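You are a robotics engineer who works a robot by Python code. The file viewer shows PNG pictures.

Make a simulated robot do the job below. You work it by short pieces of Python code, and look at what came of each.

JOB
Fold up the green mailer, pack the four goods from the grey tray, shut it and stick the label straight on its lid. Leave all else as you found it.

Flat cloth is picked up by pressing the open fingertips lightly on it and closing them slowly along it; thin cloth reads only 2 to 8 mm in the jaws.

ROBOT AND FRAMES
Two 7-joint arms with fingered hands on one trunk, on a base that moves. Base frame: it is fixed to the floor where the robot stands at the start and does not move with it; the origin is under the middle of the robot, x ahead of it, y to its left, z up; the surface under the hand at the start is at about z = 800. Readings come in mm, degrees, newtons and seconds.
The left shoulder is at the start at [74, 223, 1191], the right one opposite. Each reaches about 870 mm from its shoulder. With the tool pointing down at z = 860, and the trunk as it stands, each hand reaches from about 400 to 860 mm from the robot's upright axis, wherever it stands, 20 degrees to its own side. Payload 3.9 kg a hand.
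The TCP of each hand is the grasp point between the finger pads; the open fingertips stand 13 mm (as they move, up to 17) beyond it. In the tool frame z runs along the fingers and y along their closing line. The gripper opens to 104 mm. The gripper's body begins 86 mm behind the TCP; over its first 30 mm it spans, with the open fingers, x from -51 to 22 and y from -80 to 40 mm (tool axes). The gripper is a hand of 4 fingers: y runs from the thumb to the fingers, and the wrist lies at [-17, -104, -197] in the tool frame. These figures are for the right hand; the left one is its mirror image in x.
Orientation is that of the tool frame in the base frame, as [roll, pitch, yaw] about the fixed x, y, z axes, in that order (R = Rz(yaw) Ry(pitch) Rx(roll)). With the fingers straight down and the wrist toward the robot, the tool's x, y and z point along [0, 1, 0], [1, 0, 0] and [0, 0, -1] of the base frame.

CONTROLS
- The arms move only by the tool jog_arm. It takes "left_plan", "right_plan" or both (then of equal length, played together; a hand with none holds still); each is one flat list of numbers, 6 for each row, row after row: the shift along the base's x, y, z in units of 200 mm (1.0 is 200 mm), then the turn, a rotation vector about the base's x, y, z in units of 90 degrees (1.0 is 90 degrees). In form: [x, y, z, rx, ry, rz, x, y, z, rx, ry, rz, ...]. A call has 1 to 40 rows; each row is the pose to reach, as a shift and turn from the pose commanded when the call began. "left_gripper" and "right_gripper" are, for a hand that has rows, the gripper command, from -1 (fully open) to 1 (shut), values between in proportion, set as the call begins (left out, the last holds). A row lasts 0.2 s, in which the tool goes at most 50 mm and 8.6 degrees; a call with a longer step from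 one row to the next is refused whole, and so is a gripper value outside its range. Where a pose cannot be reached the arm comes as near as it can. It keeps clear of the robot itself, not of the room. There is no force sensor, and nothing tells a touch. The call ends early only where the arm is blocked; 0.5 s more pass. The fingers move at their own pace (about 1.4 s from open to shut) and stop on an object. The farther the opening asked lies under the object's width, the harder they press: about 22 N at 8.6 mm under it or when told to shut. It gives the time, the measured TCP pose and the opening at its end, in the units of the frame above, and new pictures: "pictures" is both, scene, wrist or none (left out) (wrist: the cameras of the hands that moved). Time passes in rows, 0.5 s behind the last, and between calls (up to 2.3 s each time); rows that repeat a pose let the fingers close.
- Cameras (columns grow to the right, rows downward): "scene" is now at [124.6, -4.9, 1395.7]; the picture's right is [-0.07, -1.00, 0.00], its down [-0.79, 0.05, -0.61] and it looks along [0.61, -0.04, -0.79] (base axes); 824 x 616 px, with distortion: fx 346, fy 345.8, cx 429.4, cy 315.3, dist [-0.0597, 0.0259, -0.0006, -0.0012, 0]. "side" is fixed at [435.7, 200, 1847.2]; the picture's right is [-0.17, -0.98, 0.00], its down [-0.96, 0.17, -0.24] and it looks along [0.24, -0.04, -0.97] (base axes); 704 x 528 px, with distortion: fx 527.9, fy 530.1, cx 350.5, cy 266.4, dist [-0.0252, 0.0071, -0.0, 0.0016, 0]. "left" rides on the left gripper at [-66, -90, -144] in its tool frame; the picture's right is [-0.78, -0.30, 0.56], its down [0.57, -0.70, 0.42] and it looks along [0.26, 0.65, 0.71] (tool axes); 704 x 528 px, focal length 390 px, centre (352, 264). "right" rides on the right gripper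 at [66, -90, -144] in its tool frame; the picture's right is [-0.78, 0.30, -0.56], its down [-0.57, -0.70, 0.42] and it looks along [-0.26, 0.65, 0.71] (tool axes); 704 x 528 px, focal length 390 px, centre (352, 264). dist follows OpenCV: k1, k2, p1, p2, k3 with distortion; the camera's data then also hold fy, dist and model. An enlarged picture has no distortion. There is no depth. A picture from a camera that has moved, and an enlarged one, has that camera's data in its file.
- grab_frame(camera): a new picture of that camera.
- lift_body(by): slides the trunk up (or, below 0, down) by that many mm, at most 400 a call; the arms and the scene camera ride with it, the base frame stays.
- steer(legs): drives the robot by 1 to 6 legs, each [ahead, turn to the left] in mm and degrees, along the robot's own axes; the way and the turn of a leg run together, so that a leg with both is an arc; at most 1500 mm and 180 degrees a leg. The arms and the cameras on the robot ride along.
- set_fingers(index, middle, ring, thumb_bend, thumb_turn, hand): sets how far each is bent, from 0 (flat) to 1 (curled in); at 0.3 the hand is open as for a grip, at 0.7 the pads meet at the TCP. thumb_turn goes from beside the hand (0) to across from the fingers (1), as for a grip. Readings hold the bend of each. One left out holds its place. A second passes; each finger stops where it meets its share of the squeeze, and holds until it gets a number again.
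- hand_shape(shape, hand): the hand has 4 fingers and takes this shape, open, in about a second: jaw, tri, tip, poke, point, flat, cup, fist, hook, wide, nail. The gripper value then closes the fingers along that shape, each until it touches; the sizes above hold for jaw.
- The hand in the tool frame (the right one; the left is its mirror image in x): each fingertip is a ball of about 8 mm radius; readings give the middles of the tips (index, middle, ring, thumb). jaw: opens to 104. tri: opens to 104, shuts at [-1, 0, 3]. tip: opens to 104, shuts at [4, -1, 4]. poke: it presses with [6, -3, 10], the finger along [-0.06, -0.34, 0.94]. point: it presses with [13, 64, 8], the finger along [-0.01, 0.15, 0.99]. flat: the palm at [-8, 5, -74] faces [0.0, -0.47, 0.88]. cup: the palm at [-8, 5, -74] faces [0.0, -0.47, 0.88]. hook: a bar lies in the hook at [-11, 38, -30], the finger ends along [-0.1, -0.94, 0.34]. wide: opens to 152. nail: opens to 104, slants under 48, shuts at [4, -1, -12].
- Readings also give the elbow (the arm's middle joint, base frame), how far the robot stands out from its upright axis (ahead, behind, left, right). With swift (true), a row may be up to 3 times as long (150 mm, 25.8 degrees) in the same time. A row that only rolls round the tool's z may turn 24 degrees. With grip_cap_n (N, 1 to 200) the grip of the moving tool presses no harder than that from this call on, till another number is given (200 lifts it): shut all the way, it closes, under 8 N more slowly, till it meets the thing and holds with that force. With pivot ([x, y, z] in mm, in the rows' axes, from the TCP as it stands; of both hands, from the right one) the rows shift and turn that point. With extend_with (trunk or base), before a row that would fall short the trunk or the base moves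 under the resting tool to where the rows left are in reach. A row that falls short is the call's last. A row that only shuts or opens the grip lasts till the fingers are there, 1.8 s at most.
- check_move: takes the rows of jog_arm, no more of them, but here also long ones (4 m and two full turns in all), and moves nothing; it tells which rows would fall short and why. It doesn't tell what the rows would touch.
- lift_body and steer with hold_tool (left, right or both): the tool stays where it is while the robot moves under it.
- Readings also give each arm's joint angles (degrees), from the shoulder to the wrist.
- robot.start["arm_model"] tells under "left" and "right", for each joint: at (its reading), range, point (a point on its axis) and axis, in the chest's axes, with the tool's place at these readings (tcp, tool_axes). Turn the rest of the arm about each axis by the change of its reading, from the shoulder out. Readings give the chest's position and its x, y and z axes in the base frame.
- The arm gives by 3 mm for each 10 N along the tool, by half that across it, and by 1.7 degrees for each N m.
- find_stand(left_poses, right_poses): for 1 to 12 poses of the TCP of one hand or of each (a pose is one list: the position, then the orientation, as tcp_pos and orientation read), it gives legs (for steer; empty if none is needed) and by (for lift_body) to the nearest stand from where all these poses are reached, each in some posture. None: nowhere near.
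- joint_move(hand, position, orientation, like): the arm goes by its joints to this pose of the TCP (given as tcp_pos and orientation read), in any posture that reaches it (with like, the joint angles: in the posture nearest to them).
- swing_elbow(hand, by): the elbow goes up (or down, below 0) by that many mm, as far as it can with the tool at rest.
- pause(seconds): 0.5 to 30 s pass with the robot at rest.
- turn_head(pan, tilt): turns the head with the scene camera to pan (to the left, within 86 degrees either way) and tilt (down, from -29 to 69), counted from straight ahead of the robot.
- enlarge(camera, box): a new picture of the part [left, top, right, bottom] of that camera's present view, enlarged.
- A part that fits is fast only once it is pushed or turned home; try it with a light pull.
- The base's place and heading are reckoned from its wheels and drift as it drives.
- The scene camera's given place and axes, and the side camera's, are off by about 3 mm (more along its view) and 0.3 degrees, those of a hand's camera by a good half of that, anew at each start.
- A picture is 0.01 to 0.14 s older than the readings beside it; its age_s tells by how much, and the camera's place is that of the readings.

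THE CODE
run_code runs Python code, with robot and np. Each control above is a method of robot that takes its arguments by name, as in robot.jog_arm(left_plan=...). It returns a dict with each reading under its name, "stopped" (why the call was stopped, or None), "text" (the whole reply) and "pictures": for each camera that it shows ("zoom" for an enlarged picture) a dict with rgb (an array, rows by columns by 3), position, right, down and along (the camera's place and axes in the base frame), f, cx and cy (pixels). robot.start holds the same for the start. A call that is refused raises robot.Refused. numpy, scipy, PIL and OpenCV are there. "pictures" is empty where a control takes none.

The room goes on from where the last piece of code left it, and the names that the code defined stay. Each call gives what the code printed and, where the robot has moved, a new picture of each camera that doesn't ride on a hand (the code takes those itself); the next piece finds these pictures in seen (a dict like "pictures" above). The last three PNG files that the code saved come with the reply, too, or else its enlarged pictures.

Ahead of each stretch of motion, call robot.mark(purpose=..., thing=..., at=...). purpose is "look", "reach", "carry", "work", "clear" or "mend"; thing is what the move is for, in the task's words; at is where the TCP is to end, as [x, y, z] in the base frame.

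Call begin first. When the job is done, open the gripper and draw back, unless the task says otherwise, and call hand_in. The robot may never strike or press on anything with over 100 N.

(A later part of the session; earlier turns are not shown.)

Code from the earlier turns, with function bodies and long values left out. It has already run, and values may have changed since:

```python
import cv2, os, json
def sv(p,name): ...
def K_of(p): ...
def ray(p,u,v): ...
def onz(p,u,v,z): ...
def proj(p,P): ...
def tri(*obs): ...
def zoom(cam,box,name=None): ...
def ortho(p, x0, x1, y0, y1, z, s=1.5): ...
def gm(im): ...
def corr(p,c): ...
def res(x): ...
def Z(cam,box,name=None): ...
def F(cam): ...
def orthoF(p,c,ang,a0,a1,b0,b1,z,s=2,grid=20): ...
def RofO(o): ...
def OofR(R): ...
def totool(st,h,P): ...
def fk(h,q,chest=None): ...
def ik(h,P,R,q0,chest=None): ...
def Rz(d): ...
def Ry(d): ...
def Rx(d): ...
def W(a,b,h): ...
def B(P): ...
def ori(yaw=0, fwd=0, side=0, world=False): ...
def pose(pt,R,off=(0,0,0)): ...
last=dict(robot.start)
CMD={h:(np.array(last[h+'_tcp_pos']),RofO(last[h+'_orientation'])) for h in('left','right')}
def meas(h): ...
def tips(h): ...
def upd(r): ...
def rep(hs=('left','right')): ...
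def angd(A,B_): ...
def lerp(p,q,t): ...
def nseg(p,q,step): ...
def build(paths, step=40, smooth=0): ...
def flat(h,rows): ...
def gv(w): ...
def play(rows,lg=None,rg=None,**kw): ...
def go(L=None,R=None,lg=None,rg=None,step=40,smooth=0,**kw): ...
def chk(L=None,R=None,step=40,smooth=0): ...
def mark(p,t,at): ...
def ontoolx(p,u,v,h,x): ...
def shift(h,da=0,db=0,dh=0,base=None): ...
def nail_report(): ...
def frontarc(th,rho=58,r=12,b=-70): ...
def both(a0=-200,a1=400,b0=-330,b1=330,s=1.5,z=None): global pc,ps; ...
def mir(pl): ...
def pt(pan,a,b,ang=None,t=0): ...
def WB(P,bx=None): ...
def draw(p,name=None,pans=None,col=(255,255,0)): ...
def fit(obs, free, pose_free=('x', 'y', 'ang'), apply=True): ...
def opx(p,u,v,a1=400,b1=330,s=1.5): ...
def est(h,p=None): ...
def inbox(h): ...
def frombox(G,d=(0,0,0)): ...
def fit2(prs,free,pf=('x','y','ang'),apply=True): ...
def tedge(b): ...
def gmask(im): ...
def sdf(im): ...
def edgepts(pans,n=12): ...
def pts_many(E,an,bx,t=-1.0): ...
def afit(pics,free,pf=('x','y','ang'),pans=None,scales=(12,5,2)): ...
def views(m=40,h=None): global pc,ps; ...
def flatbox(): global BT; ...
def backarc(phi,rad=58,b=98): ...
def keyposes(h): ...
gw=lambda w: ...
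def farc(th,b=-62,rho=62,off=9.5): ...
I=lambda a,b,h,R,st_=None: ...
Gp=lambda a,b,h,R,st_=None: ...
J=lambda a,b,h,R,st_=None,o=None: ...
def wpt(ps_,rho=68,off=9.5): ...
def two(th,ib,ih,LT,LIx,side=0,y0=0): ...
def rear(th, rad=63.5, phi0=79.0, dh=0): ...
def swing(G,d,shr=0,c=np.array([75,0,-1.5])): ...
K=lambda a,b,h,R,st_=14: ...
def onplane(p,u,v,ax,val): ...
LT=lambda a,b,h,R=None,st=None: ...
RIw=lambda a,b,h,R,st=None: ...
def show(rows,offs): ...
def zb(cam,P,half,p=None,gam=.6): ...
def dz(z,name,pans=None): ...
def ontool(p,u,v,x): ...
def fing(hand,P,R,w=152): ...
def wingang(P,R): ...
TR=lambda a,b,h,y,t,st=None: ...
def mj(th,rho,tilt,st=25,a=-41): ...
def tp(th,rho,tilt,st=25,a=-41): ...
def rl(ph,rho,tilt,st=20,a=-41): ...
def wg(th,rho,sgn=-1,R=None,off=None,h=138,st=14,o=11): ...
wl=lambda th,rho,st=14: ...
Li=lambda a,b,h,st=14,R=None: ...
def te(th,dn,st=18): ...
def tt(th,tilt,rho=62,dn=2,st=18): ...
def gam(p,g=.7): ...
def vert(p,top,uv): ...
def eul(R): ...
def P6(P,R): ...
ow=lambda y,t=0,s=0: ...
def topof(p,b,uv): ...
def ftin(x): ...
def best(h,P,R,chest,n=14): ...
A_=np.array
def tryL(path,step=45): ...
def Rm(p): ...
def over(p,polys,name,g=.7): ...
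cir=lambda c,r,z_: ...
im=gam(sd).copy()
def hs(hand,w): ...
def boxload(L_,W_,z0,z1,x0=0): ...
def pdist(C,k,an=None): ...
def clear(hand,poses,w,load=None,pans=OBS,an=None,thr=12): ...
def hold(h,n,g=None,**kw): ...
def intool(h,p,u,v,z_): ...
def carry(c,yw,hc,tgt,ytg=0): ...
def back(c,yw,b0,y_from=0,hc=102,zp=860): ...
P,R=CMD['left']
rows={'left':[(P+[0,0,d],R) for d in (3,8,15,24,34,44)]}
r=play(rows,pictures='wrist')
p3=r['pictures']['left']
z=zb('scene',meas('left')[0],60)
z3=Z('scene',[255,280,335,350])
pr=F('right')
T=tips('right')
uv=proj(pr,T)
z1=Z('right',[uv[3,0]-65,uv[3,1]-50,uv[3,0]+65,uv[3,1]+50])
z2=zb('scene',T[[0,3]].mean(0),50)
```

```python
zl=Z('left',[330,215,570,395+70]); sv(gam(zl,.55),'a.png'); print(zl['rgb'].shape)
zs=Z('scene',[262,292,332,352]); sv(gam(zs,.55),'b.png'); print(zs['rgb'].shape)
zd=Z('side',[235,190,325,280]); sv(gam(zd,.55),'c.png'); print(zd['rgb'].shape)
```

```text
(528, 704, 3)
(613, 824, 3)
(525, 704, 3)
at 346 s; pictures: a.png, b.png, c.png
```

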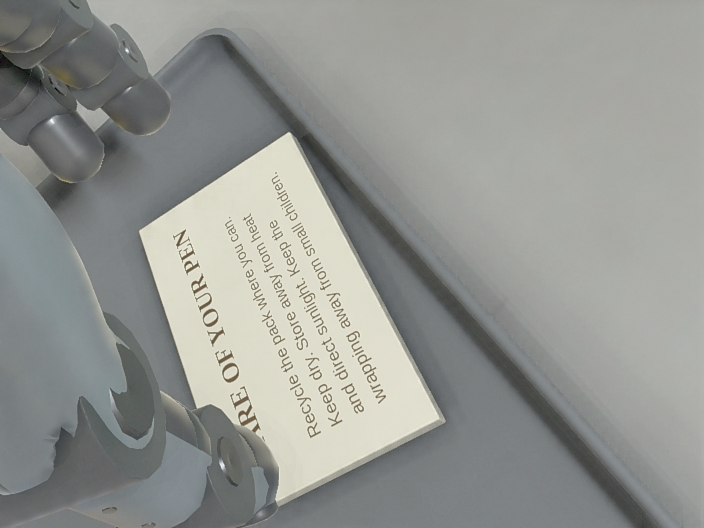

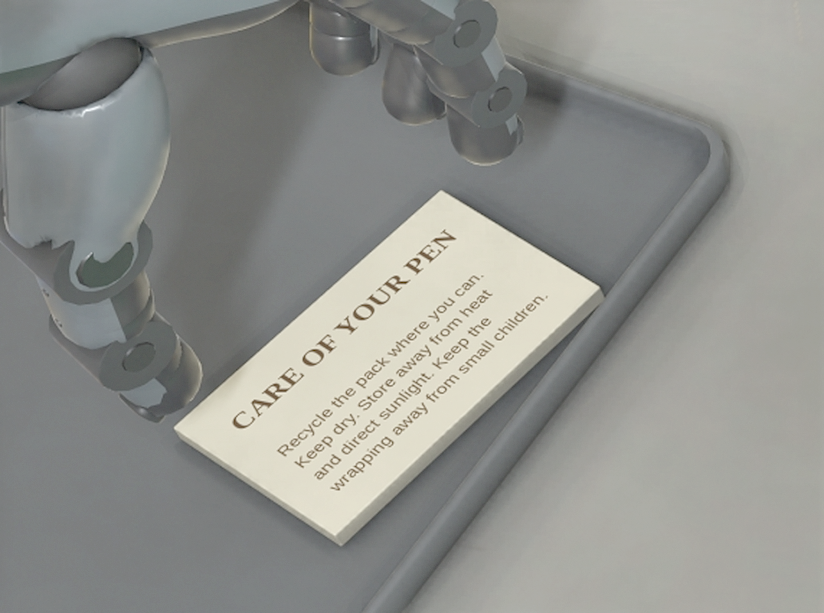

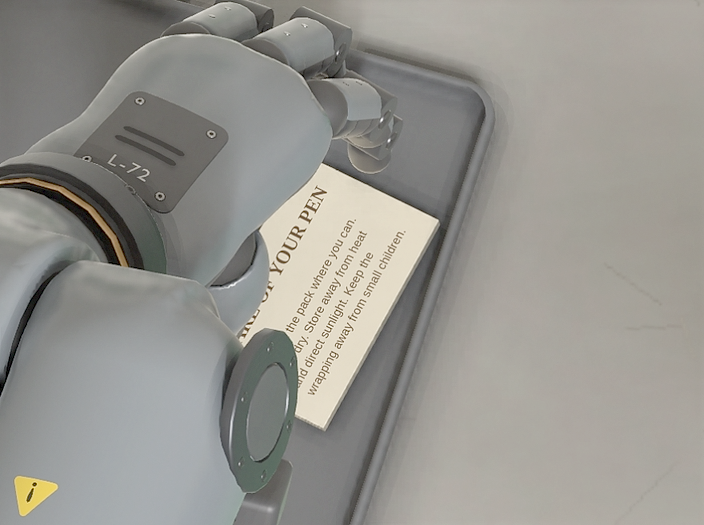

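```python
FL=tri((zl,139,231),(zs,442,191)); FR=tri((zl,289,132),(zs,599,287),(zd,434,217)); NR=tri((zl,439,420),(zs,340,538),(zd,322,428))
print(FL,FR,NR)
zc=np.mean([FL[0][2],FR[0][2],NR[0][2]])
NL=onz(zs,174,429,zc); print('NL',NL)
print('bottom NR',tri((zl,446,423),(zs,342,546),(zd,326,431)))
# thickness from vertical edge
for t in (3,4,5,6): print(t,(proj(zs,[NR[0]-[0,0,t]])-proj(zs,[NR[0]])).round(1),(proj(zl,[NR[0]-[0,0,t]])-proj(zl,[NR[0]])).round(1),(proj(zs,[FR[0]-[0,0,t]])-proj(zs,[FR[0]])).round(1))
# rim corner top
print('rim corner',tri((zl,219,31),(zs,716,140),(zd,487,97)))
for z_ in (806,810,814):
    print(z_,[onz(zl,*uv,z_).round(0)[:2].tolist() for uv in ((310,132),(500,322),(680,520))],[onz(zs,*uv,z_).round(0)[:2].tolist() for uv in ((700,195),(545,385),(385,600))],[onz(zd,*uv,z_).round(0)[:2].tolist() for uv in ((470,190),(420,340),(360,520))])
print('inner foot',[onz(zl,*uv,799.5).round(0)[:2].tolist() for uv in ((265,105),(430,293),(625,515))])
```

```text
(array([821.4, 296.2, 806.4]), [0.7, 0.7]) (array([786.8, 253.3, 808.3]), [0.9, 1.2, 1.6]) (array([720. , 304. , 804.4]), [1.5, 1.1, 2.3])
NL [752.43772858 347.00226412 806.36666667]
bottom NR (array([719. , 303.5, 802.8]), [1.5, 0.7, 2.0])
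3 [[4.3 7. ]] [[4.2 2.1]] [[3.4 7.4]]
4 [[5.7 9.3]] [[5.5 2.8]] [[4.5 9.8]]
5 [[ 7.1 11.6]] [[6.9 3.5]] [[ 5.6 12.3]]
6 [[ 8.6 13.9]] [[8.2 4.2]] [[ 6.7 14.7]]
rim corner (array([826.8, 228.8, 811.6]), [0.4, 1.2, 0.9])
806 [[783.0, 250.0], [717.0, 279.0], [676.0, 299.0]] [[815.0, 232.0], [760.0, 262.0], [702.0, 289.0]] [[795.0, 241.0], [743.0, 266.0], [683.0, 296.0]]
810 [[781.0, 251.0], [716.0, 279.0], [676.0, 299.0]] [[812.0, 231.0], [757.0, 260.0], [699.0, 287.0]] [[793.0, 241.0], [742.0, 266.0], [682.0, 296.0]]
814 [[778.0, 253.0], [715.0, 280.0], [675.0, 300.0]] [[809.0, 229.0], [754.0, 259.0], [697.0, 286.0]] [[792.0, 240.0], [741.0, 266.0], [681.0, 296.0]]
inner foot [[806.0, 245.0], [737.0, 278.0], [685.0, 303.0]]
at 346 s; pictures: none, as the robot has not moved
```

```python
gn=lambda w: float(np.clip(1-2*w/104.,-1,1))
CC=np.array([FL[0],FR[0],NR[0],NL]); cc=CC.mean(0); d=(CC[0]+CC[1]-CC[2]-CC[3])/2; ycard=np.degrees(np.arctan2(d[1],d[0])); print(cc,ycard,np.linalg.norm(d))
mark('mend','care card',[cc[0],cc[1],815])
r=upd(robot.hand_shape(shape='nail',hand='left')); print(r['left_grip_width'],r['left_fingertips'],r['left_bend'])
P,R=CMD['left']
r=play({'left':[(P+[0,0,-d_],R) for d_ in (6,14,20,24,24)]},lg=gn(80),pictures='wrist'); print(r['left_grip_width'],r['left_fingertips'],r['left_bend'])
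p3=r['pictures']['left']; sv(gam(p3,.6),'a.png')
zs=Z('scene',[255,280,335,350]); sv(gam(zs,.55),'b.png')
```

```text
[770.15943215 300.12556603 806.36666667] -36.78351977636881 84.77849826663255
95.1 [[-12.6, 57.1, 3.1], [11.2, -2.5, -39.7], [30.1, -7.1, -51.7], [-0.2, -60.6, 1.1]] [0.31, 0.9, 0.93, 0.35, 0.98]
79.3 [[-10.2, 43.8, 5.1], [11.6, -2.8, -45.5], [30.8, -7.2, -53.7], [-0.5, -45.2, 3.0]] [0.41, 0.93, 0.95, 0.4, 0.99]
at 349 s; pictures: scene, side, a.png, b.png
```

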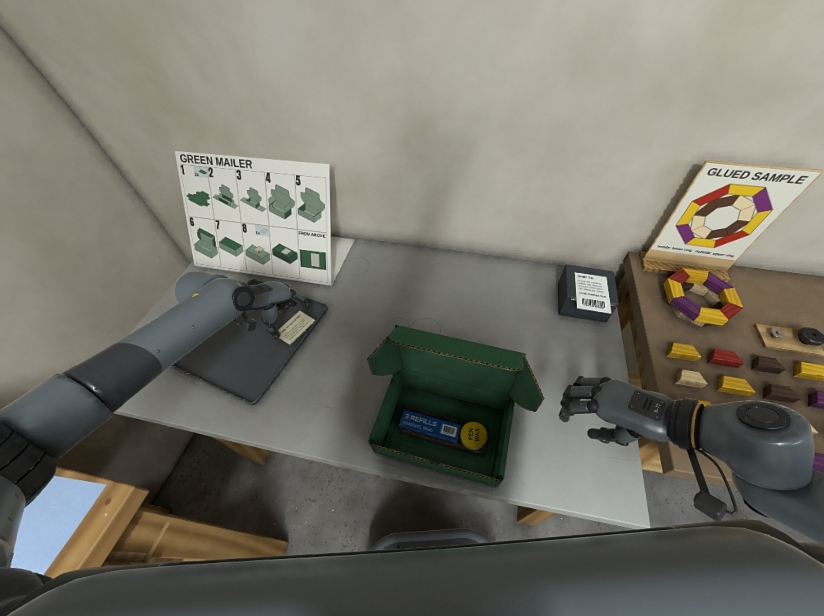

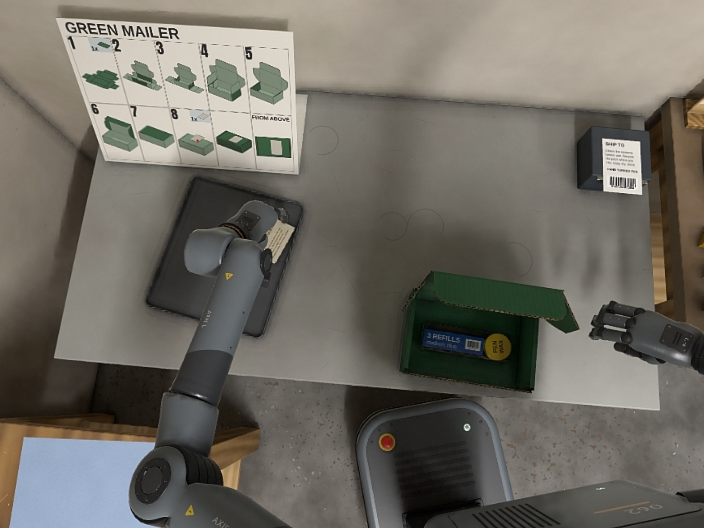

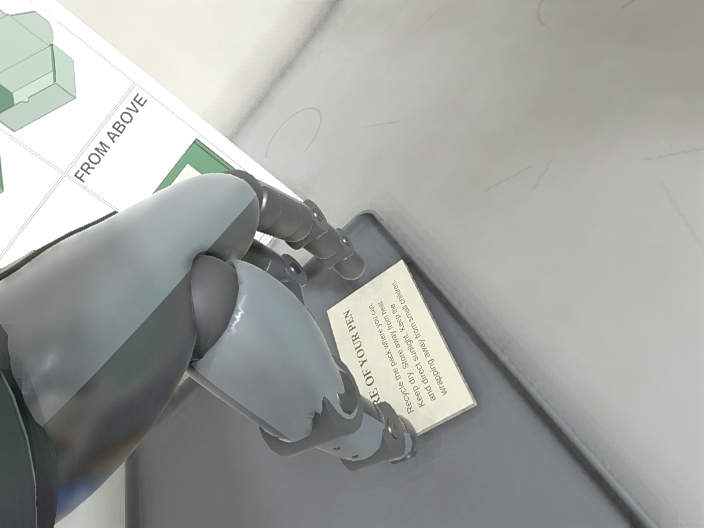

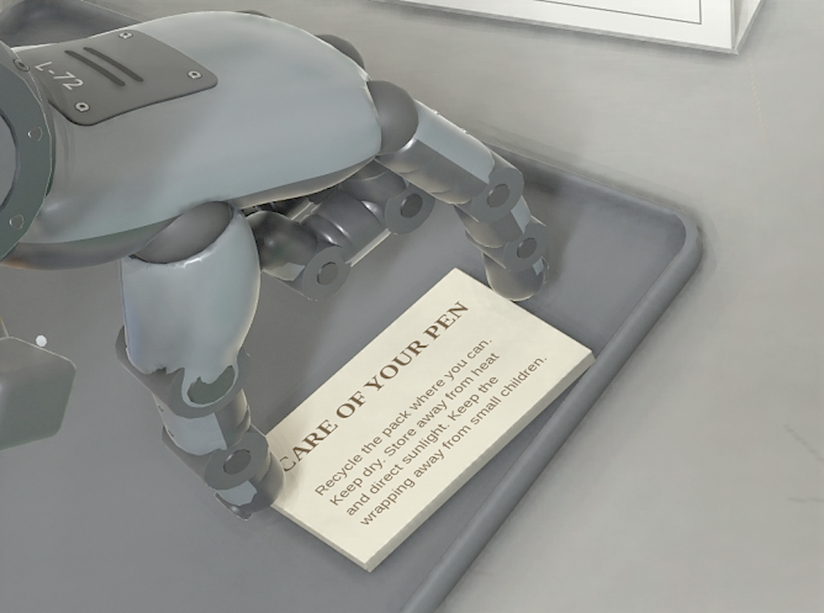

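```python
r=upd(robot.grab_frame(camera='left')); print(r['left_grip_width'],r['left_fingertips'],r['left_bend']); rep(('left',))
zl=Z('left',[290,215,530,395+70]); 
im=gam(zl,.55).copy()
for T in tips('left')[[0,3]]:
    uv=proj(zl,[T])[0]; rr=8*zl['f']/((T-zl['position'])@zl['along']); cv2.circle(im,(int(uv[0]),int(uv[1])),int(rr),(255,0,0),1)
sv(im,'a.png')
zs=Z('scene',[262,292,332,352]); im=gam(zs,.55).copy()
for T in tips('left')[[0,3]]:
    uv=proj(zs,[T])[0]; rr=8*zs['f']/((T-zs['position'])@zs['along']); cv2.circle(im,(int(uv[0]),int(uv[1])),int(rr),(255,0,0),1)
sv(im,'b.png')
```

```text
Traceback (most recent call last):
  File "code224", line 2, in <module>
    r=upd(robot.grab_frame(camera='left')); print(r['left_grip_width'],r['left_fingertips'],r['left_bend']); rep(('left',))
                                                  ~^^^^^^^^^^^^^^^^^^^
KeyError: 'left_grip_width'
at 349 s; pictures: none, as the robot has not moved
```

```python
print(r['text'][:600]); rep(('left',)); print(last['left_fingertips'])
zl=Z('left',[290,215,530,395+70]); 
im=gam(zl,.55).copy()
for T in tips('left')[[0,3]]:
    uv=proj(zl,[T])[0]; rr=8*zl['f']/((T-zl['position'])@zl['along']); cv2.circle(im,(int(uv[0]),int(uv[1])),int(rr),(255,0,0),1)
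sv(im,'a.png')
zs=Z('scene',[262,292,332,352]); im=gam(zs,.55).copy()
for T in tips('left')[[0,3]]:
    uv=proj(zs,[T])[0]; rr=8*zs['f']/((T-zs['position'])@zs['along']); cv2.circle(im,(int(uv[0]),int(uv[1])),int(rr),(255,0,0),1)
sv(im,'b.png')
```

```text
taken
t 349.0 stopped None
left tcp [771.1 304.3 834. ] box [150.2 413.9  34. ] meas-cmd(box) [-0.3  2.7  0. ] rot [0.3 0.1 0.9] w 79.3 [0.41, 0.93, 0.95, 0.4, 0.99]
   tips box [[189.2, 391.5, 29.4], [150.3, 425.9, 79.5], [151.5, 445.5, 87.7], [106.8, 426.6, 30.4]] q [28.9, 54.5, -43.6, 81.6, 72.8, -39.0, -17.5]
[[-10.2, 43.8, 5.1], [11.6, -2.8, -45.5], [30.8, -7.2, -53.7], [-0.5, -45.2, 3.0]]
at 349 s; pictures: a.png, b.png
```

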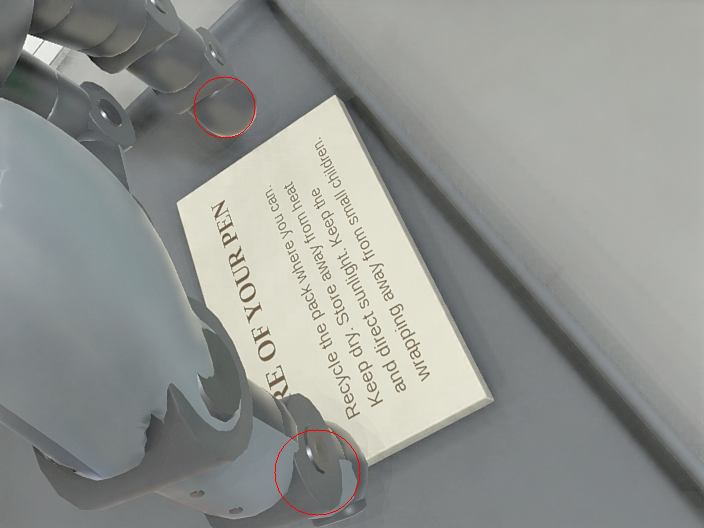

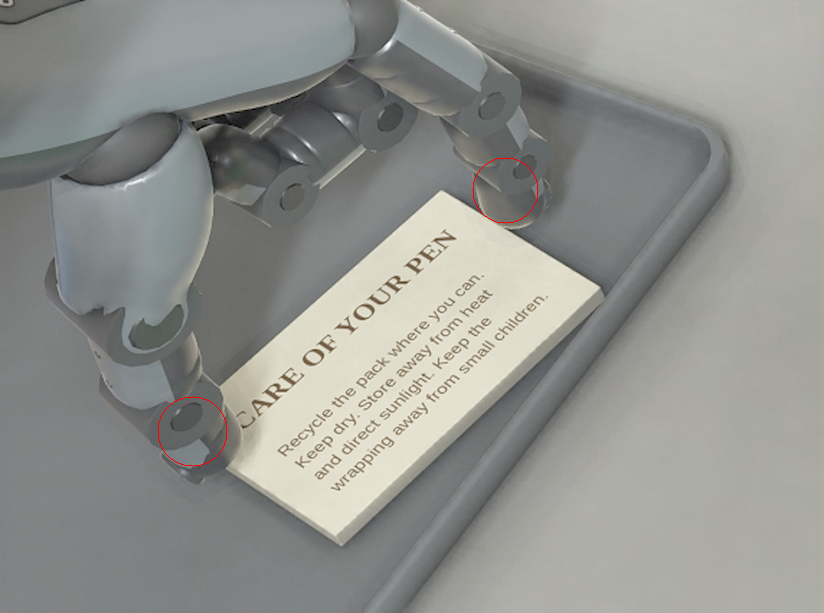

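```python
P,R=meas('left')
for z_ in (803,805,807):
    Y=A_([onz(zl,*uv,z_) for uv in ((177,203),(335,96),(488,399),(370,460))]); Yt=(Y-P)@R
    print(z_,Yt.round(1).tolist(),'W',np.linalg.norm(Y[0]-Y[1]).round(1),'L',np.linalg.norm(Y[2]-Y[1]).round(1))
    Y=A_([onz(zs,*uv,z_) for uv in ((442,191),(599,287),(340,538))]); Yt=(Y-P)@R
    print('   scene',Yt.round(1).tolist(),'W',np.linalg.norm(Y[0]-Y[1]).round(1),'L',np.linalg.norm(Y[2]-Y[1]).round(1))
```

```text
803 [[24.9, 48.6, 31.7], [-31.1, 46.9, 31.5], [-29.2, -40.4, 30.4], [-0.5, -39.5, 30.5]] W 56.1 L 87.3
   scene [[24.7, 46.0, 31.7], [-29.6, 44.7, 31.4], [-29.5, -40.4, 30.4]] W 54.2 L 85.1
805 [[23.9, 47.0, 29.7], [-31.5, 45.3, 29.4], [-29.6, -41.0, 28.4], [-1.2, -40.1, 28.5]] W 55.5 L 86.3
   scene [[23.0, 45.2, 29.6], [-31.1, 43.9, 29.4], [-31.0, -40.9, 28.4]] W 54.1 L 84.9
807 [[22.8, 45.4, 27.6], [-32.0, 43.7, 27.4], [-30.0, -41.5, 26.4], [-2.0, -40.7, 26.5]] W 54.8 L 85.3
   scene [[21.3, 44.4, 27.6], [-32.6, 43.2, 27.4], [-32.5, -41.5, 26.4]] W 53.9 L 84.6
at 349 s; pictures: none, as the robot has not moved
```

```python
P,R=CMD['left']; Pm,Rmm=meas('left')
P1=P+Rmm@A_([0.5,2.2,0]); R1=ow(-36.5,1.3)
mark('mend','care card',[P1[0],P1[1],817])
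r=play({'left':[(A_([*P1[:2],z_]),R1) for z_ in (829,823,819,817,817)]},lg=gn(75),pictures='wrist'); rep(('left',)); print(r['left_fingertips'])
zl=Z('left',[270,200,530,480]); sv(gam(zl,.55),'a.png')
zs=Z('scene',[262,292,332,352]); sv(gam(zs,.55),'b.png')
```

```text
t 350.5 stopped None
left tcp [772.6 301.6 818. ] box [152.4 411.9  18. ] meas-cmd(box) [-0.2  0.8  1. ] rot [ 0.1 -0.1  0.9] w 73.9 [0.41, 0.93, 0.95, 0.4, 0.99]
   tips box [[192.1, 388.3, 15.3], [152.1, 424.0, 63.4], [153.3, 443.7, 71.6], [103.5, 426.3, 14.3]] q [29.2, 52.3, -44.0, 78.4, 73.5, -37.6, -19.9]
[[-11.1, 44.7, 3.7], [11.6, -2.8, -45.5], [30.8, -7.2, -53.7], [-0.4, -51.1, 2.5]]
at 351 s; pictures: scene, side, a.png, b.png
```

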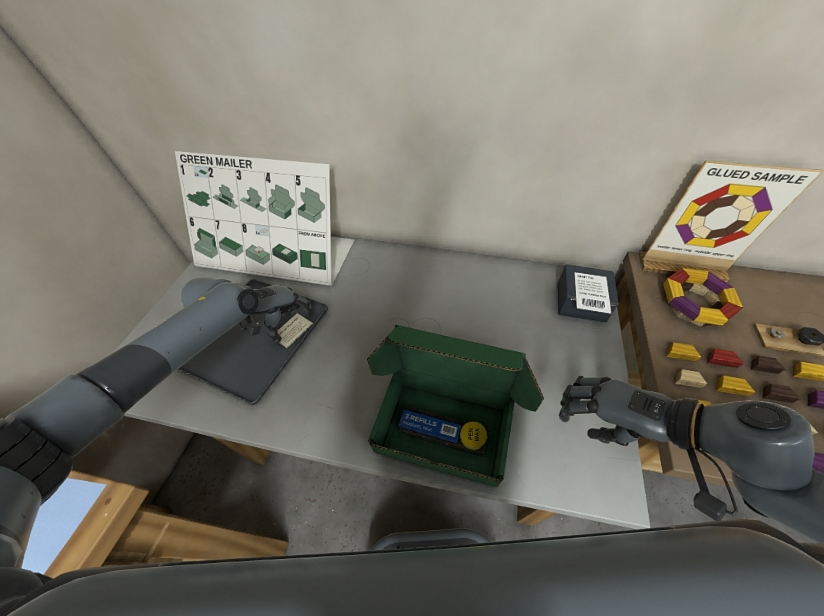

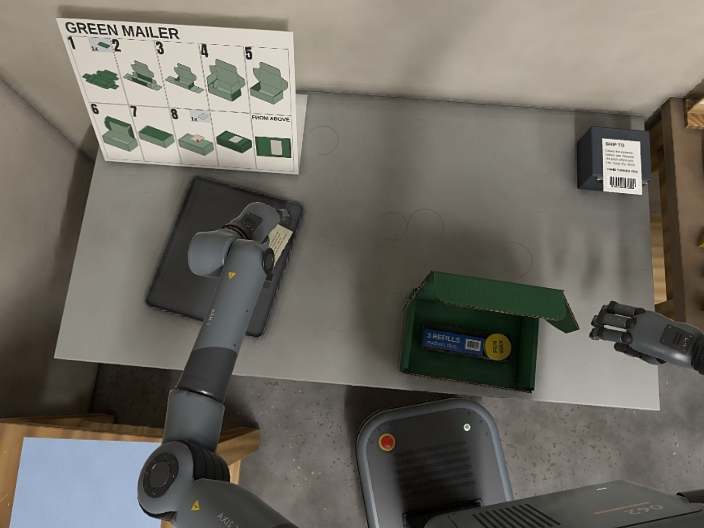

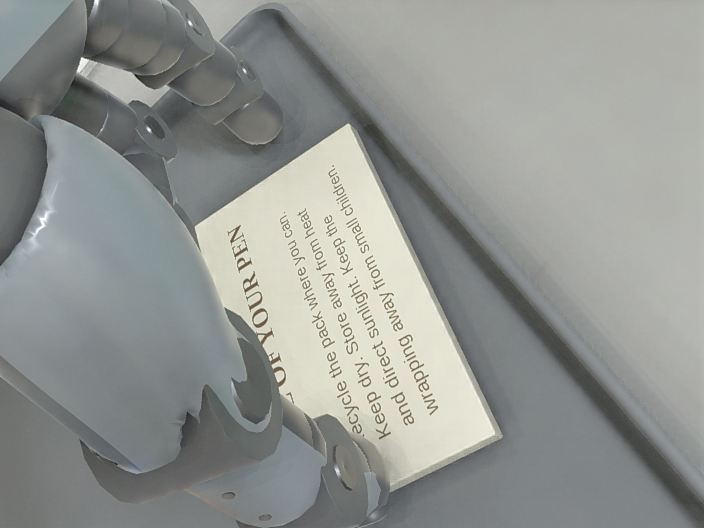

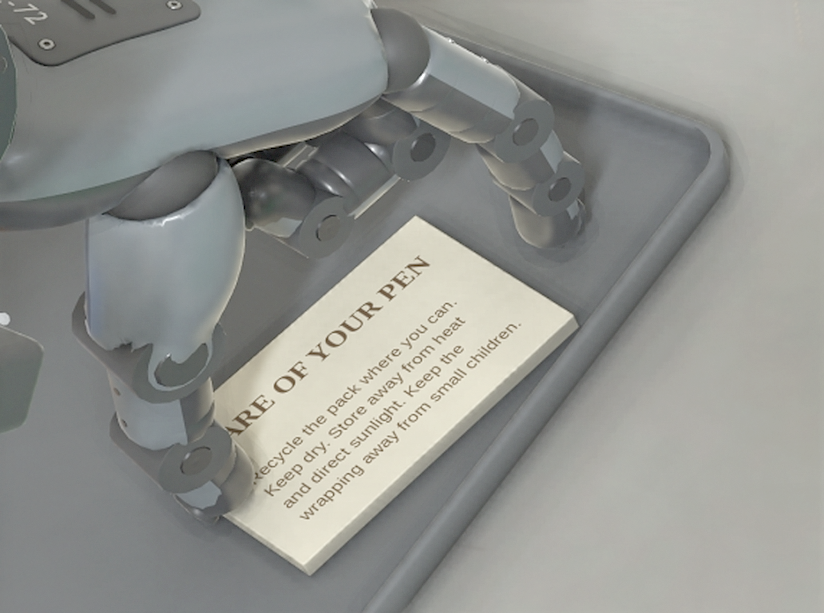

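```python
zl=Z('left',[270,200,530,480]); im=gam(zl,.55).copy()
for T in tips('left')[[0,3]]:
    uv=proj(zl,[T])[0]; rr=8*zl['f']/((T-zl['position'])@zl['along']); cv2.circle(im,(int(uv[0]),int(uv[1])),int(rr),(255,0,0),1)
sv(im,'a.png')
P,R=meas('left')
Y=A_([onz(zl,*uv,806.5) for uv in ((197,225),(349,124),(497,434),(392,487))]); print(((Y-P)@R).round(1), Y.round(1))
z2=Z('left',[340,380,470,480]); sv(gam(z2,.5),'b.png')
z2=Z('left',[290,215,420,315]); sv(gam(z2,.5),'c.png')
print(r['text'])
```

```text
[[ 23.5  34.2  12.3]
 [-31.1  32.1  12.2]
 [-28.7 -53.5  10.2]
 [ -3.9 -53.   10.3]] [[814.3 300.6 806.5]
 [780.9 257.5 806.5]
 [712.6 309.3 806.5]
 [727.5 329.2 806.5]]
clock: 350.5
left_tcp_pos: [772.6, 301.6, 818.0]
left_orientation: [178.7, -0.1, 54.4]
left_grip_width: 73.9
left_shape: nail
left_bend: [0.41, 0.93, 0.95, 0.4, 0.99]
left_fingertips: [[-11.1, 44.7, 3.7], [11.6, -2.8, -45.5], [30.8, -7.2, -53.7], [-0.4, -51.1, 2.5]]
left_joint angles: [29.2, 52.3, -44.0, 78.4, 73.5, -37.6, -19.9]
left_elbow: [365.4, 425.1, 1129.7]
right_tcp_pos: [451.2, -257.4, 935.0]
right_orientation: [163.9, 0.2, 139.5]
right_grip_width: 36.8
right_shape: wide
right_bend: [0.57, 0.57, 0.57, 0.56, 1.0]
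right_fingertips: [[9.4, 25.0, 3.9], [-10.7, 24.7, 2.5], [-32.1, 25.5, 0.5], [1.0, -25.6, 3.0]]
right_joint angles: [-61.0, 76.9, 5.5, 128.2, -38.8, 19.5, 76.7]
right_elbow: [86.7, -489.3, 1273.9]
left joints allow a turn about the tool's z of: [50.0, -150.0]
trunk travel left (down, up): [-733.0, 207.0]
robot x, y, heading: [145.1, -1.8, 0.1]
stands out: [682.0, 235.0, 501.0, 561.0]
chest position: [144.6, -0.7, 1279.4]
chest axes: [[1.0, 0.0005, 0.0004], [-0.0005, 1.0, 0.0002], [-0.0004, -0.0002, 1.0]]
head pan, tilt: [-3.7, 52.6]
at 351 s; pictures: a.png, b.png, c.png
```

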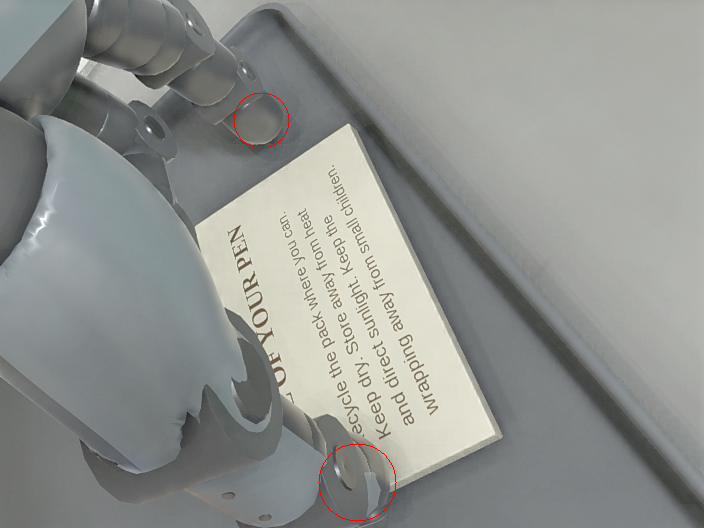

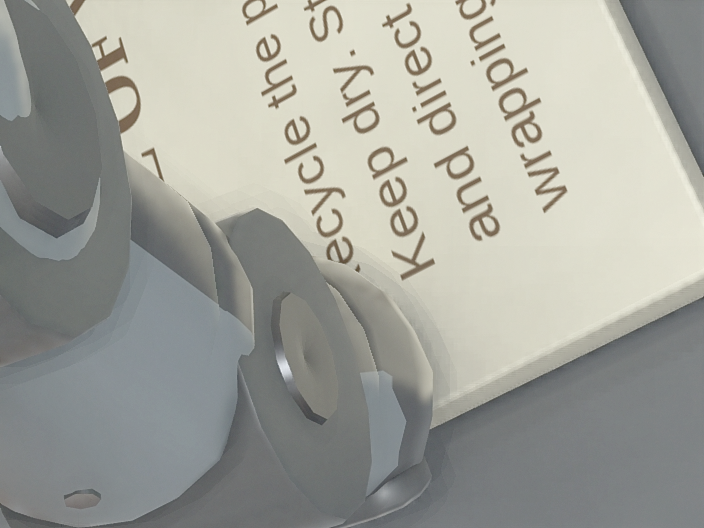

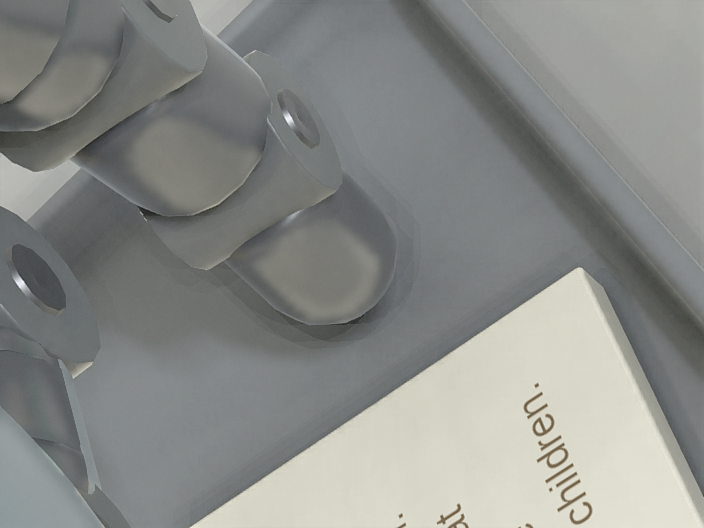

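```python
P,R=CMD['left']; R1=ow(-36.5,0.8)
r=play({'left':[(P,R1)]*4},lg=gn(63),pictures='wrist'); rep(('left',)); print(r['left_fingertips'])
def cardshots():
    global zl,zs
    zl=Z('left',[270,200,530,480]); im=gam(zl,.55).copy()
    for T in tips('left')[[0,3]]:
        uv=proj(zl,[T])[0]; rr=8*zl['f']/((T-zl['position'])@zl['along']); cv2.circle(im,(int(uv[0]),int(uv[1])),int(rr),(255,0,0),1)
    sv(im,'a.png')
    zs=zb('scene',meas('left')[0],38); sv(gam(zs,.55),'b.png')
cardshots()
```

```text
t 351.8 stopped None
left tcp [772.6 301.9 817.5] box [152.4 412.1  17.5] meas-cmd(box) [-0.3  1.1  0.5] rot [-0.  -0.4  0.8] w 66.9 [0.56, 0.98, 1.0, 0.5, 1.0]
   tips box [[176.5, 393.5, 17.4], [151.7, 423.2, 70.6], [152.7, 443.2, 78.5], [122.0, 420.9, 17.6]] q [29.2, 52.3, -44.1, 78.4, 73.3, -37.7, -19.7]
[[-10.8, 28.5, 0.6], [10.6, -2.8, -53.1], [30.0, -7.5, -61.1], [-0.5, -31.6, -0.7]]
at 352 s; pictures: scene, side, a.png, b.png
```

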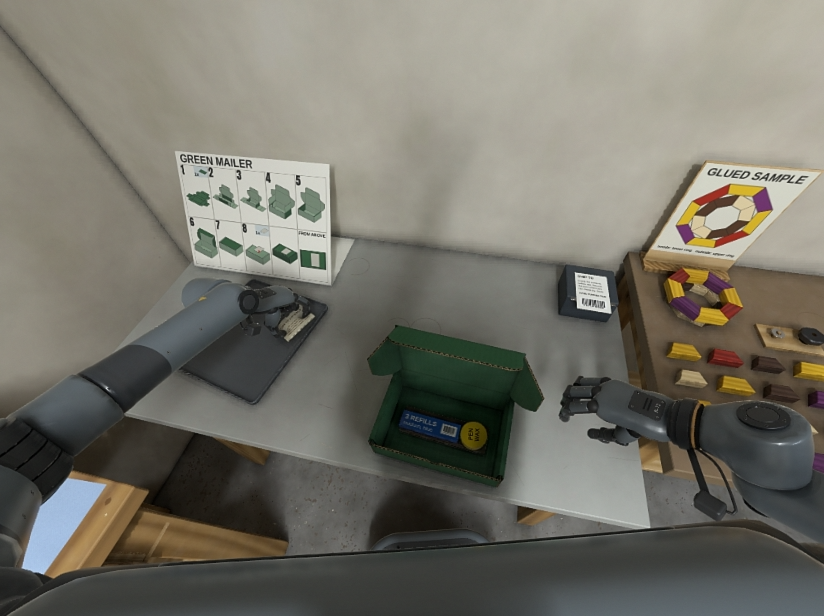

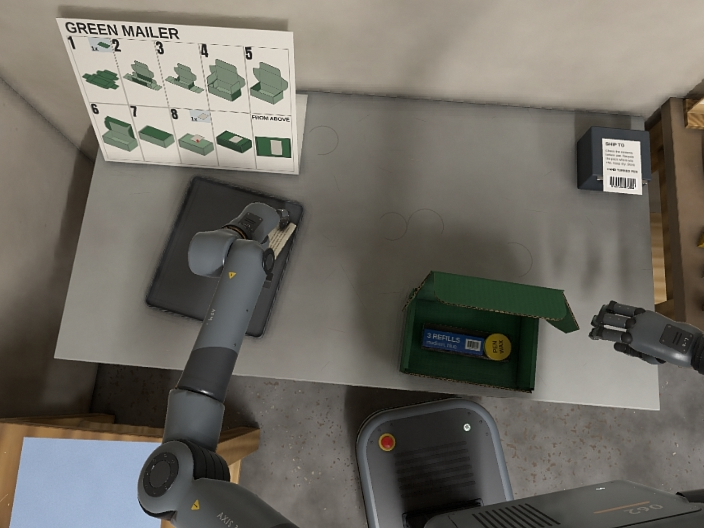

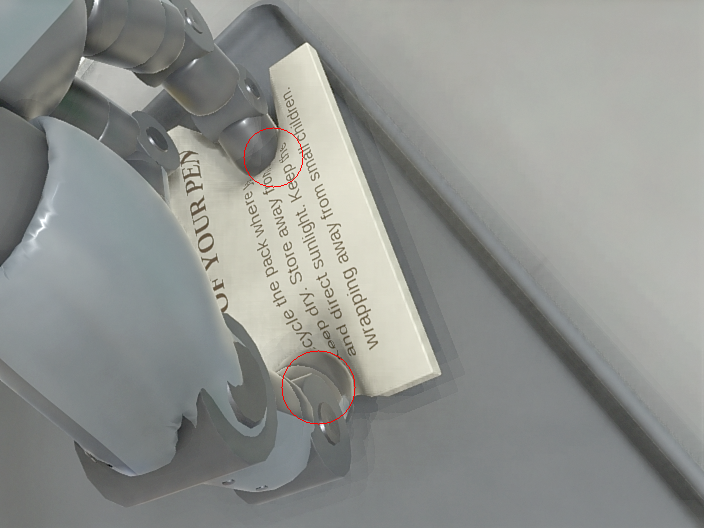

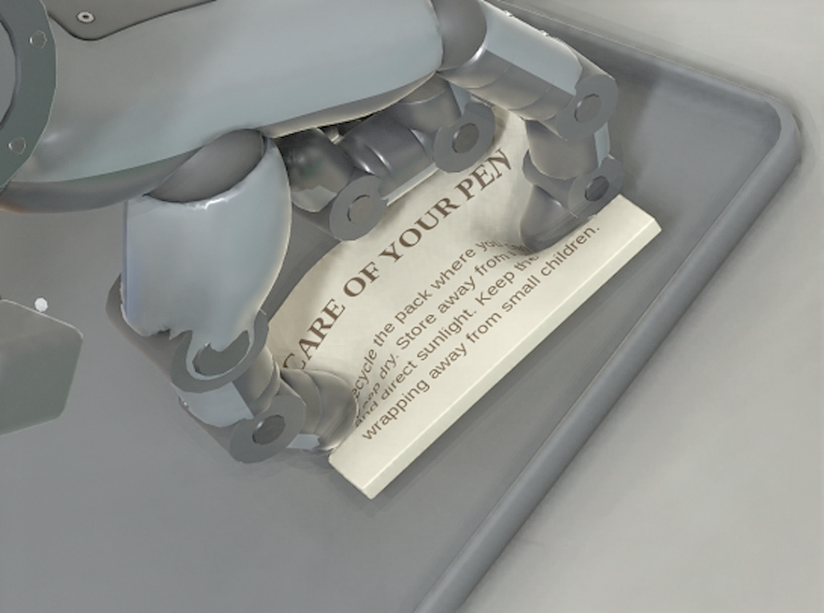

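```python
P,R=meas('left')
for nm,a,b in (('FR',(308,43),(655,219)),('NR',(436,373),(366,487))):
    X=tri((zl,*a),(zs,*b)); print(nm,X,((X[0]-P)@R).round(1))
z2=Z('left',[290,215,420,315]); sv(gam(z2,.5),'a.png')
z2=Z('left',[330,370,460,470]); sv(gam(z2,.5),'b.png')
z2=Z('right',[255,60,335,130]); sv(gam(z2,.6),'c.png')
```

```text
FR (array([784.9, 247.8, 830. ]), [0.5, 0.5]) [-36.7  41.8 -11.8]
NR (array([724.7, 305.3, 816.5]), [0.0, 0.0]) [-25.2 -40.9   0.1]
at 352 s; pictures: a.png, b.png, c.png
```

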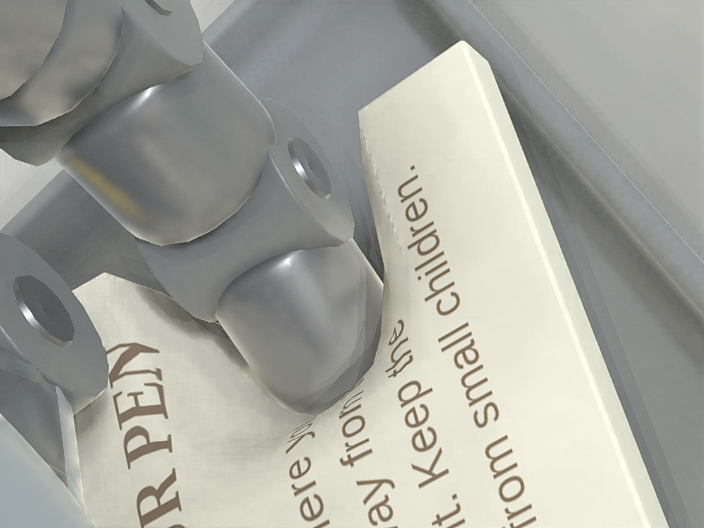

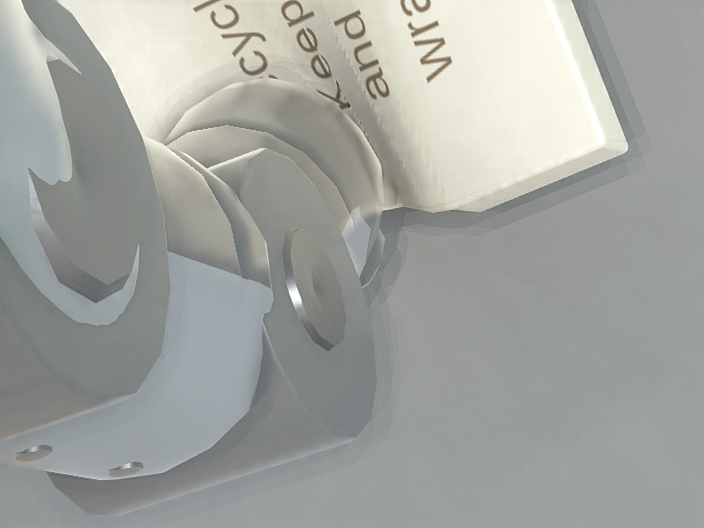

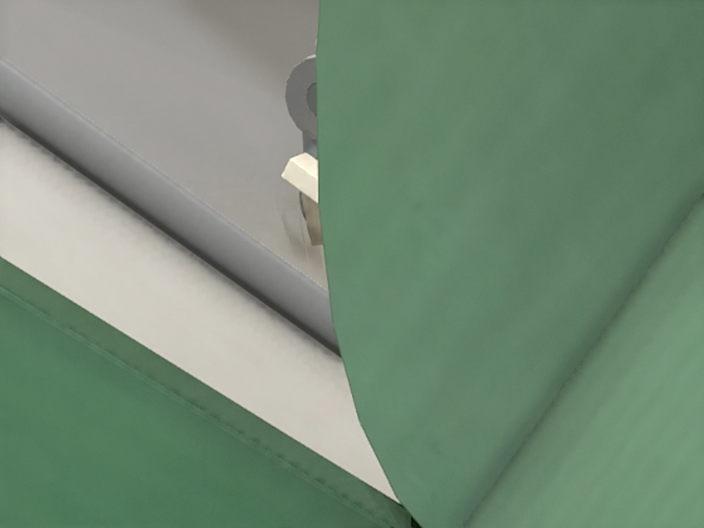

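```python
zl2=Z('left',[280,200,400,290]); sv(gam(zl2,.55),'a.png')
zs2=Z('scene',[268,298,318,346]); sv(gam(zs2,.55),'b.png')
zd=Z('side',[240,195,320,275]); sv(gam(zd,.55),'c.png')
```

```text
at 352 s; pictures: a.png, b.png, c.png
```

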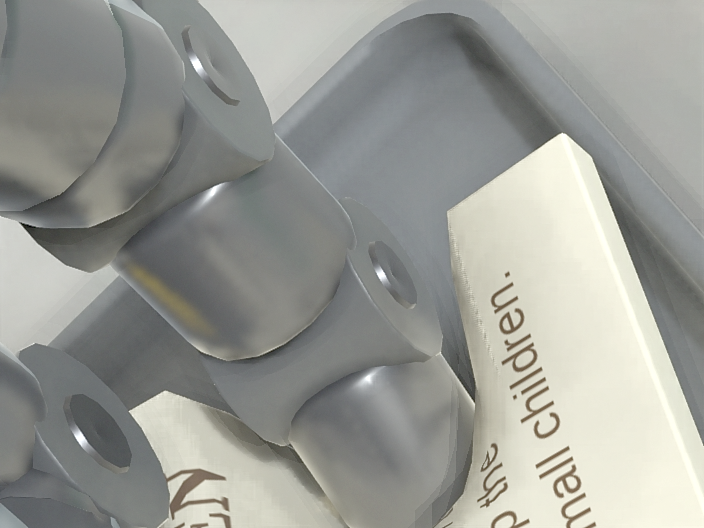

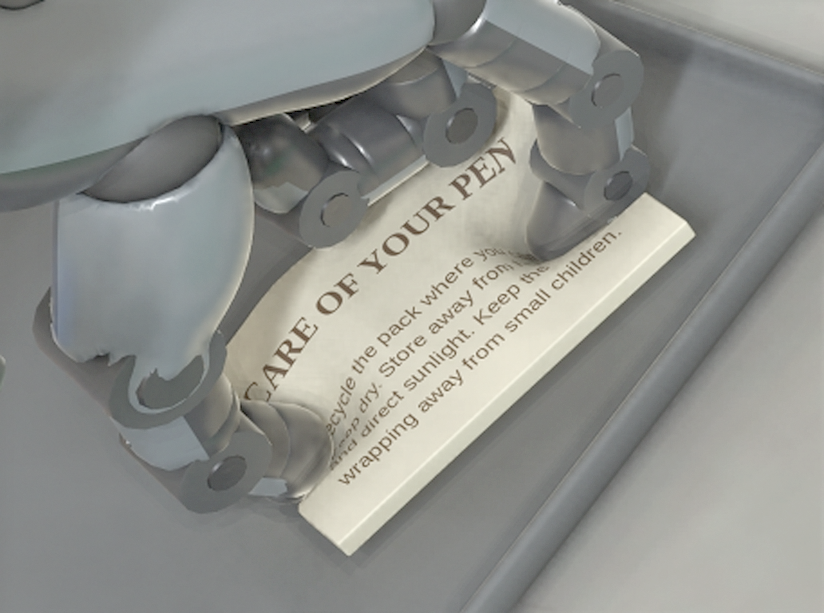

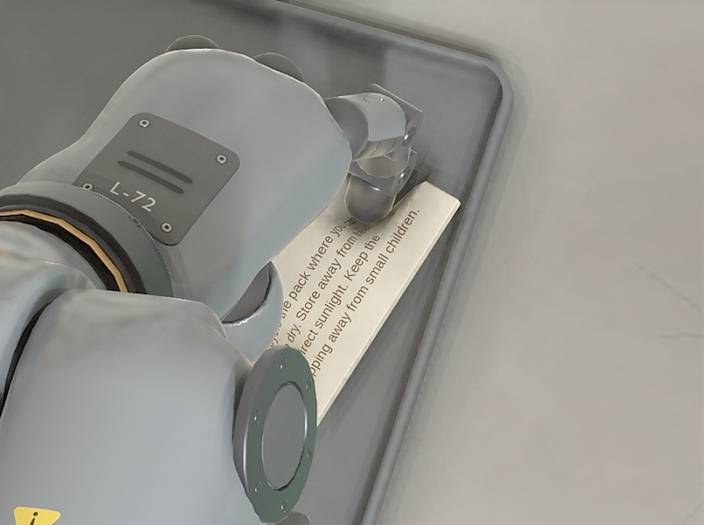

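```python
P,R=meas('left')
Xs={}
for nm,obs in (('FL',((zl2,165,391),(zs2,505,92))),('FR',((zl2,563,133),(zs2,688,222),(zd,457,200))),('NR',((zl,436,373),(zs2,342,540)))):
    X=tri(*obs); Xs[nm]=X[0]; print(nm,X,((X[0]-P)@R).round(1))
print(np.linalg.norm(Xs['FL']-Xs['FR']),np.linalg.norm(Xs['NR']-Xs['FR']))
```

```text
FL (array([808.4, 282. , 838.4]), [2.6, 2.6]) [  4.8  41.1 -20.1]
FR (array([782.4, 248.3, 832.1]), [1.4, 1.6, 1.7]) [-37.8  39.5 -14. ]
NR (array([724.5, 305.2, 817.1]), [0.2, 0.2]) [-25.4 -41.   -0.5]
43.02766551882635 82.5531344044549
at 352 s; pictures: none, as the robot has not moved
```

```python
P,R=CMD['left']
mark('carry','care card',W(-5,20,34))
r=play({'left':[(P+[-d*d/220,-d*d/400,d],R) for d in (5,13,23,36,50)]},pictures='wrist'); rep(('left',)); print(r['left_fingertips'])
cardshots()
```

```text
t 353.3 stopped None
left tcp [761.1 295.4 866.4] box [143.6 402.3  66.4] meas-cmd(box) [-0.4  0.8 -0.6] rot [-0.  -0.4  0.8] w 65.5 [0.55, 0.94, 0.96, 0.45, 1.0]
   tips box [[169.7, 383.9, 67.6], [142.2, 413.7, 114.3], [144.3, 433.3, 122.3], [110.9, 412.2, 66.8]] q [27.1, 58.4, -41.6, 89.6, 70.3, -40.9, -11.8]
[[-10.0, 30.4, -0.7], [10.7, -3.7, -47.9], [30.1, -7.3, -55.9], [0.0, -34.1, -1.1]]
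at 353 s; pictures: scene, side, a.png, b.png
```

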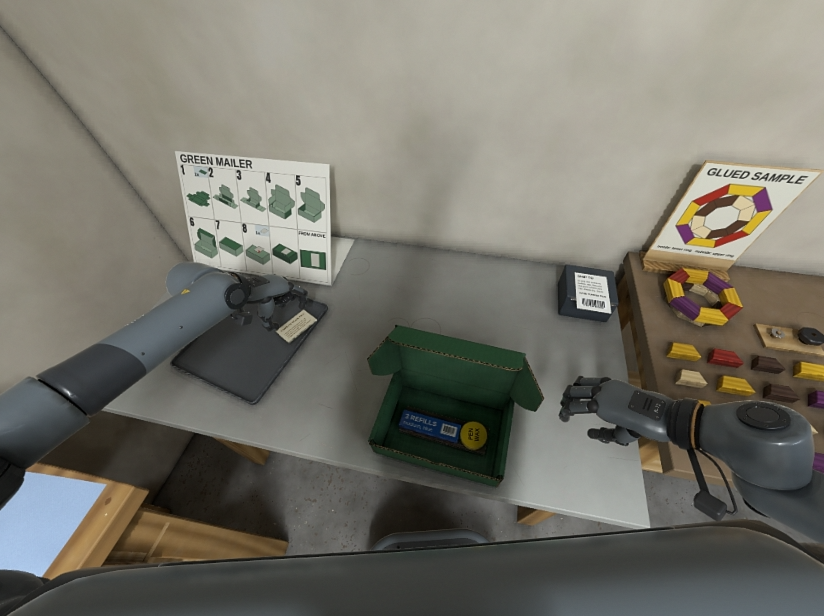

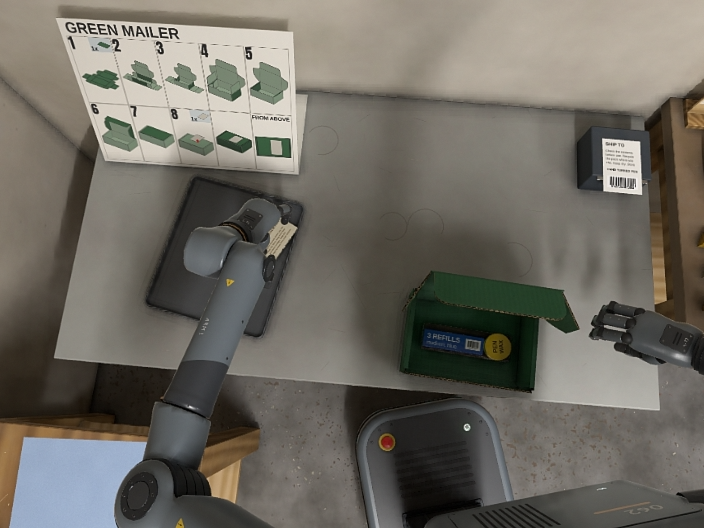

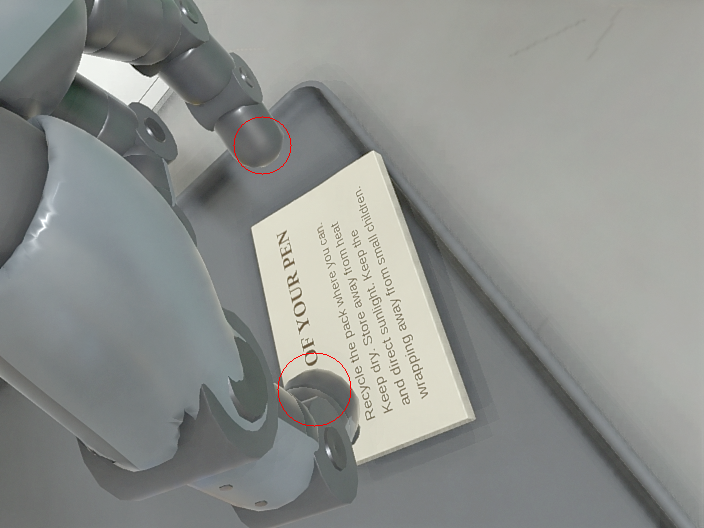

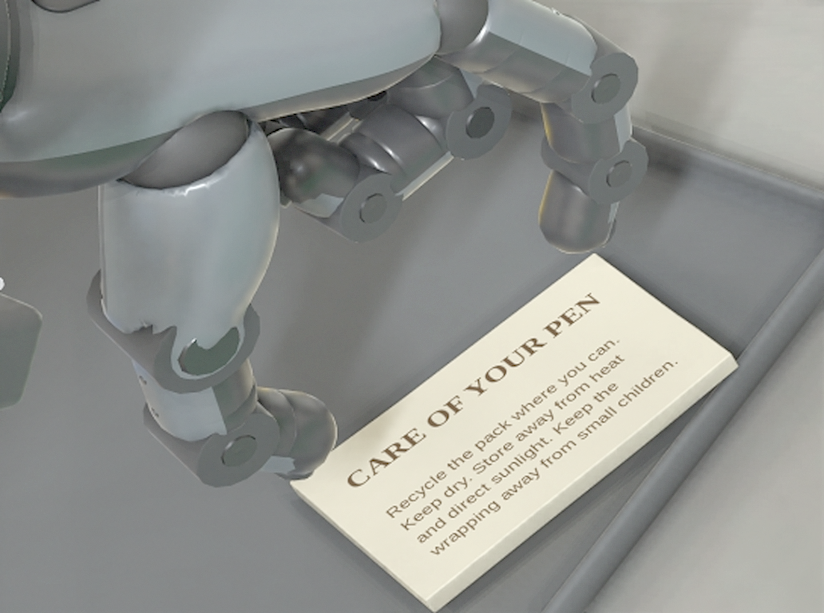

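```python
zl=Z('left',[330,260,550,450]); sv(gam(zl,.55),'a.png')
zs=Z('scene',[264,296,334,352]); sv(gam(zs,.55),'b.png')
zd=Z('side',[240,195,320,275]); sv(gam(zd,.55),'c.png')
```

```text
at 353 s; pictures: a.png, b.png, c.png
```

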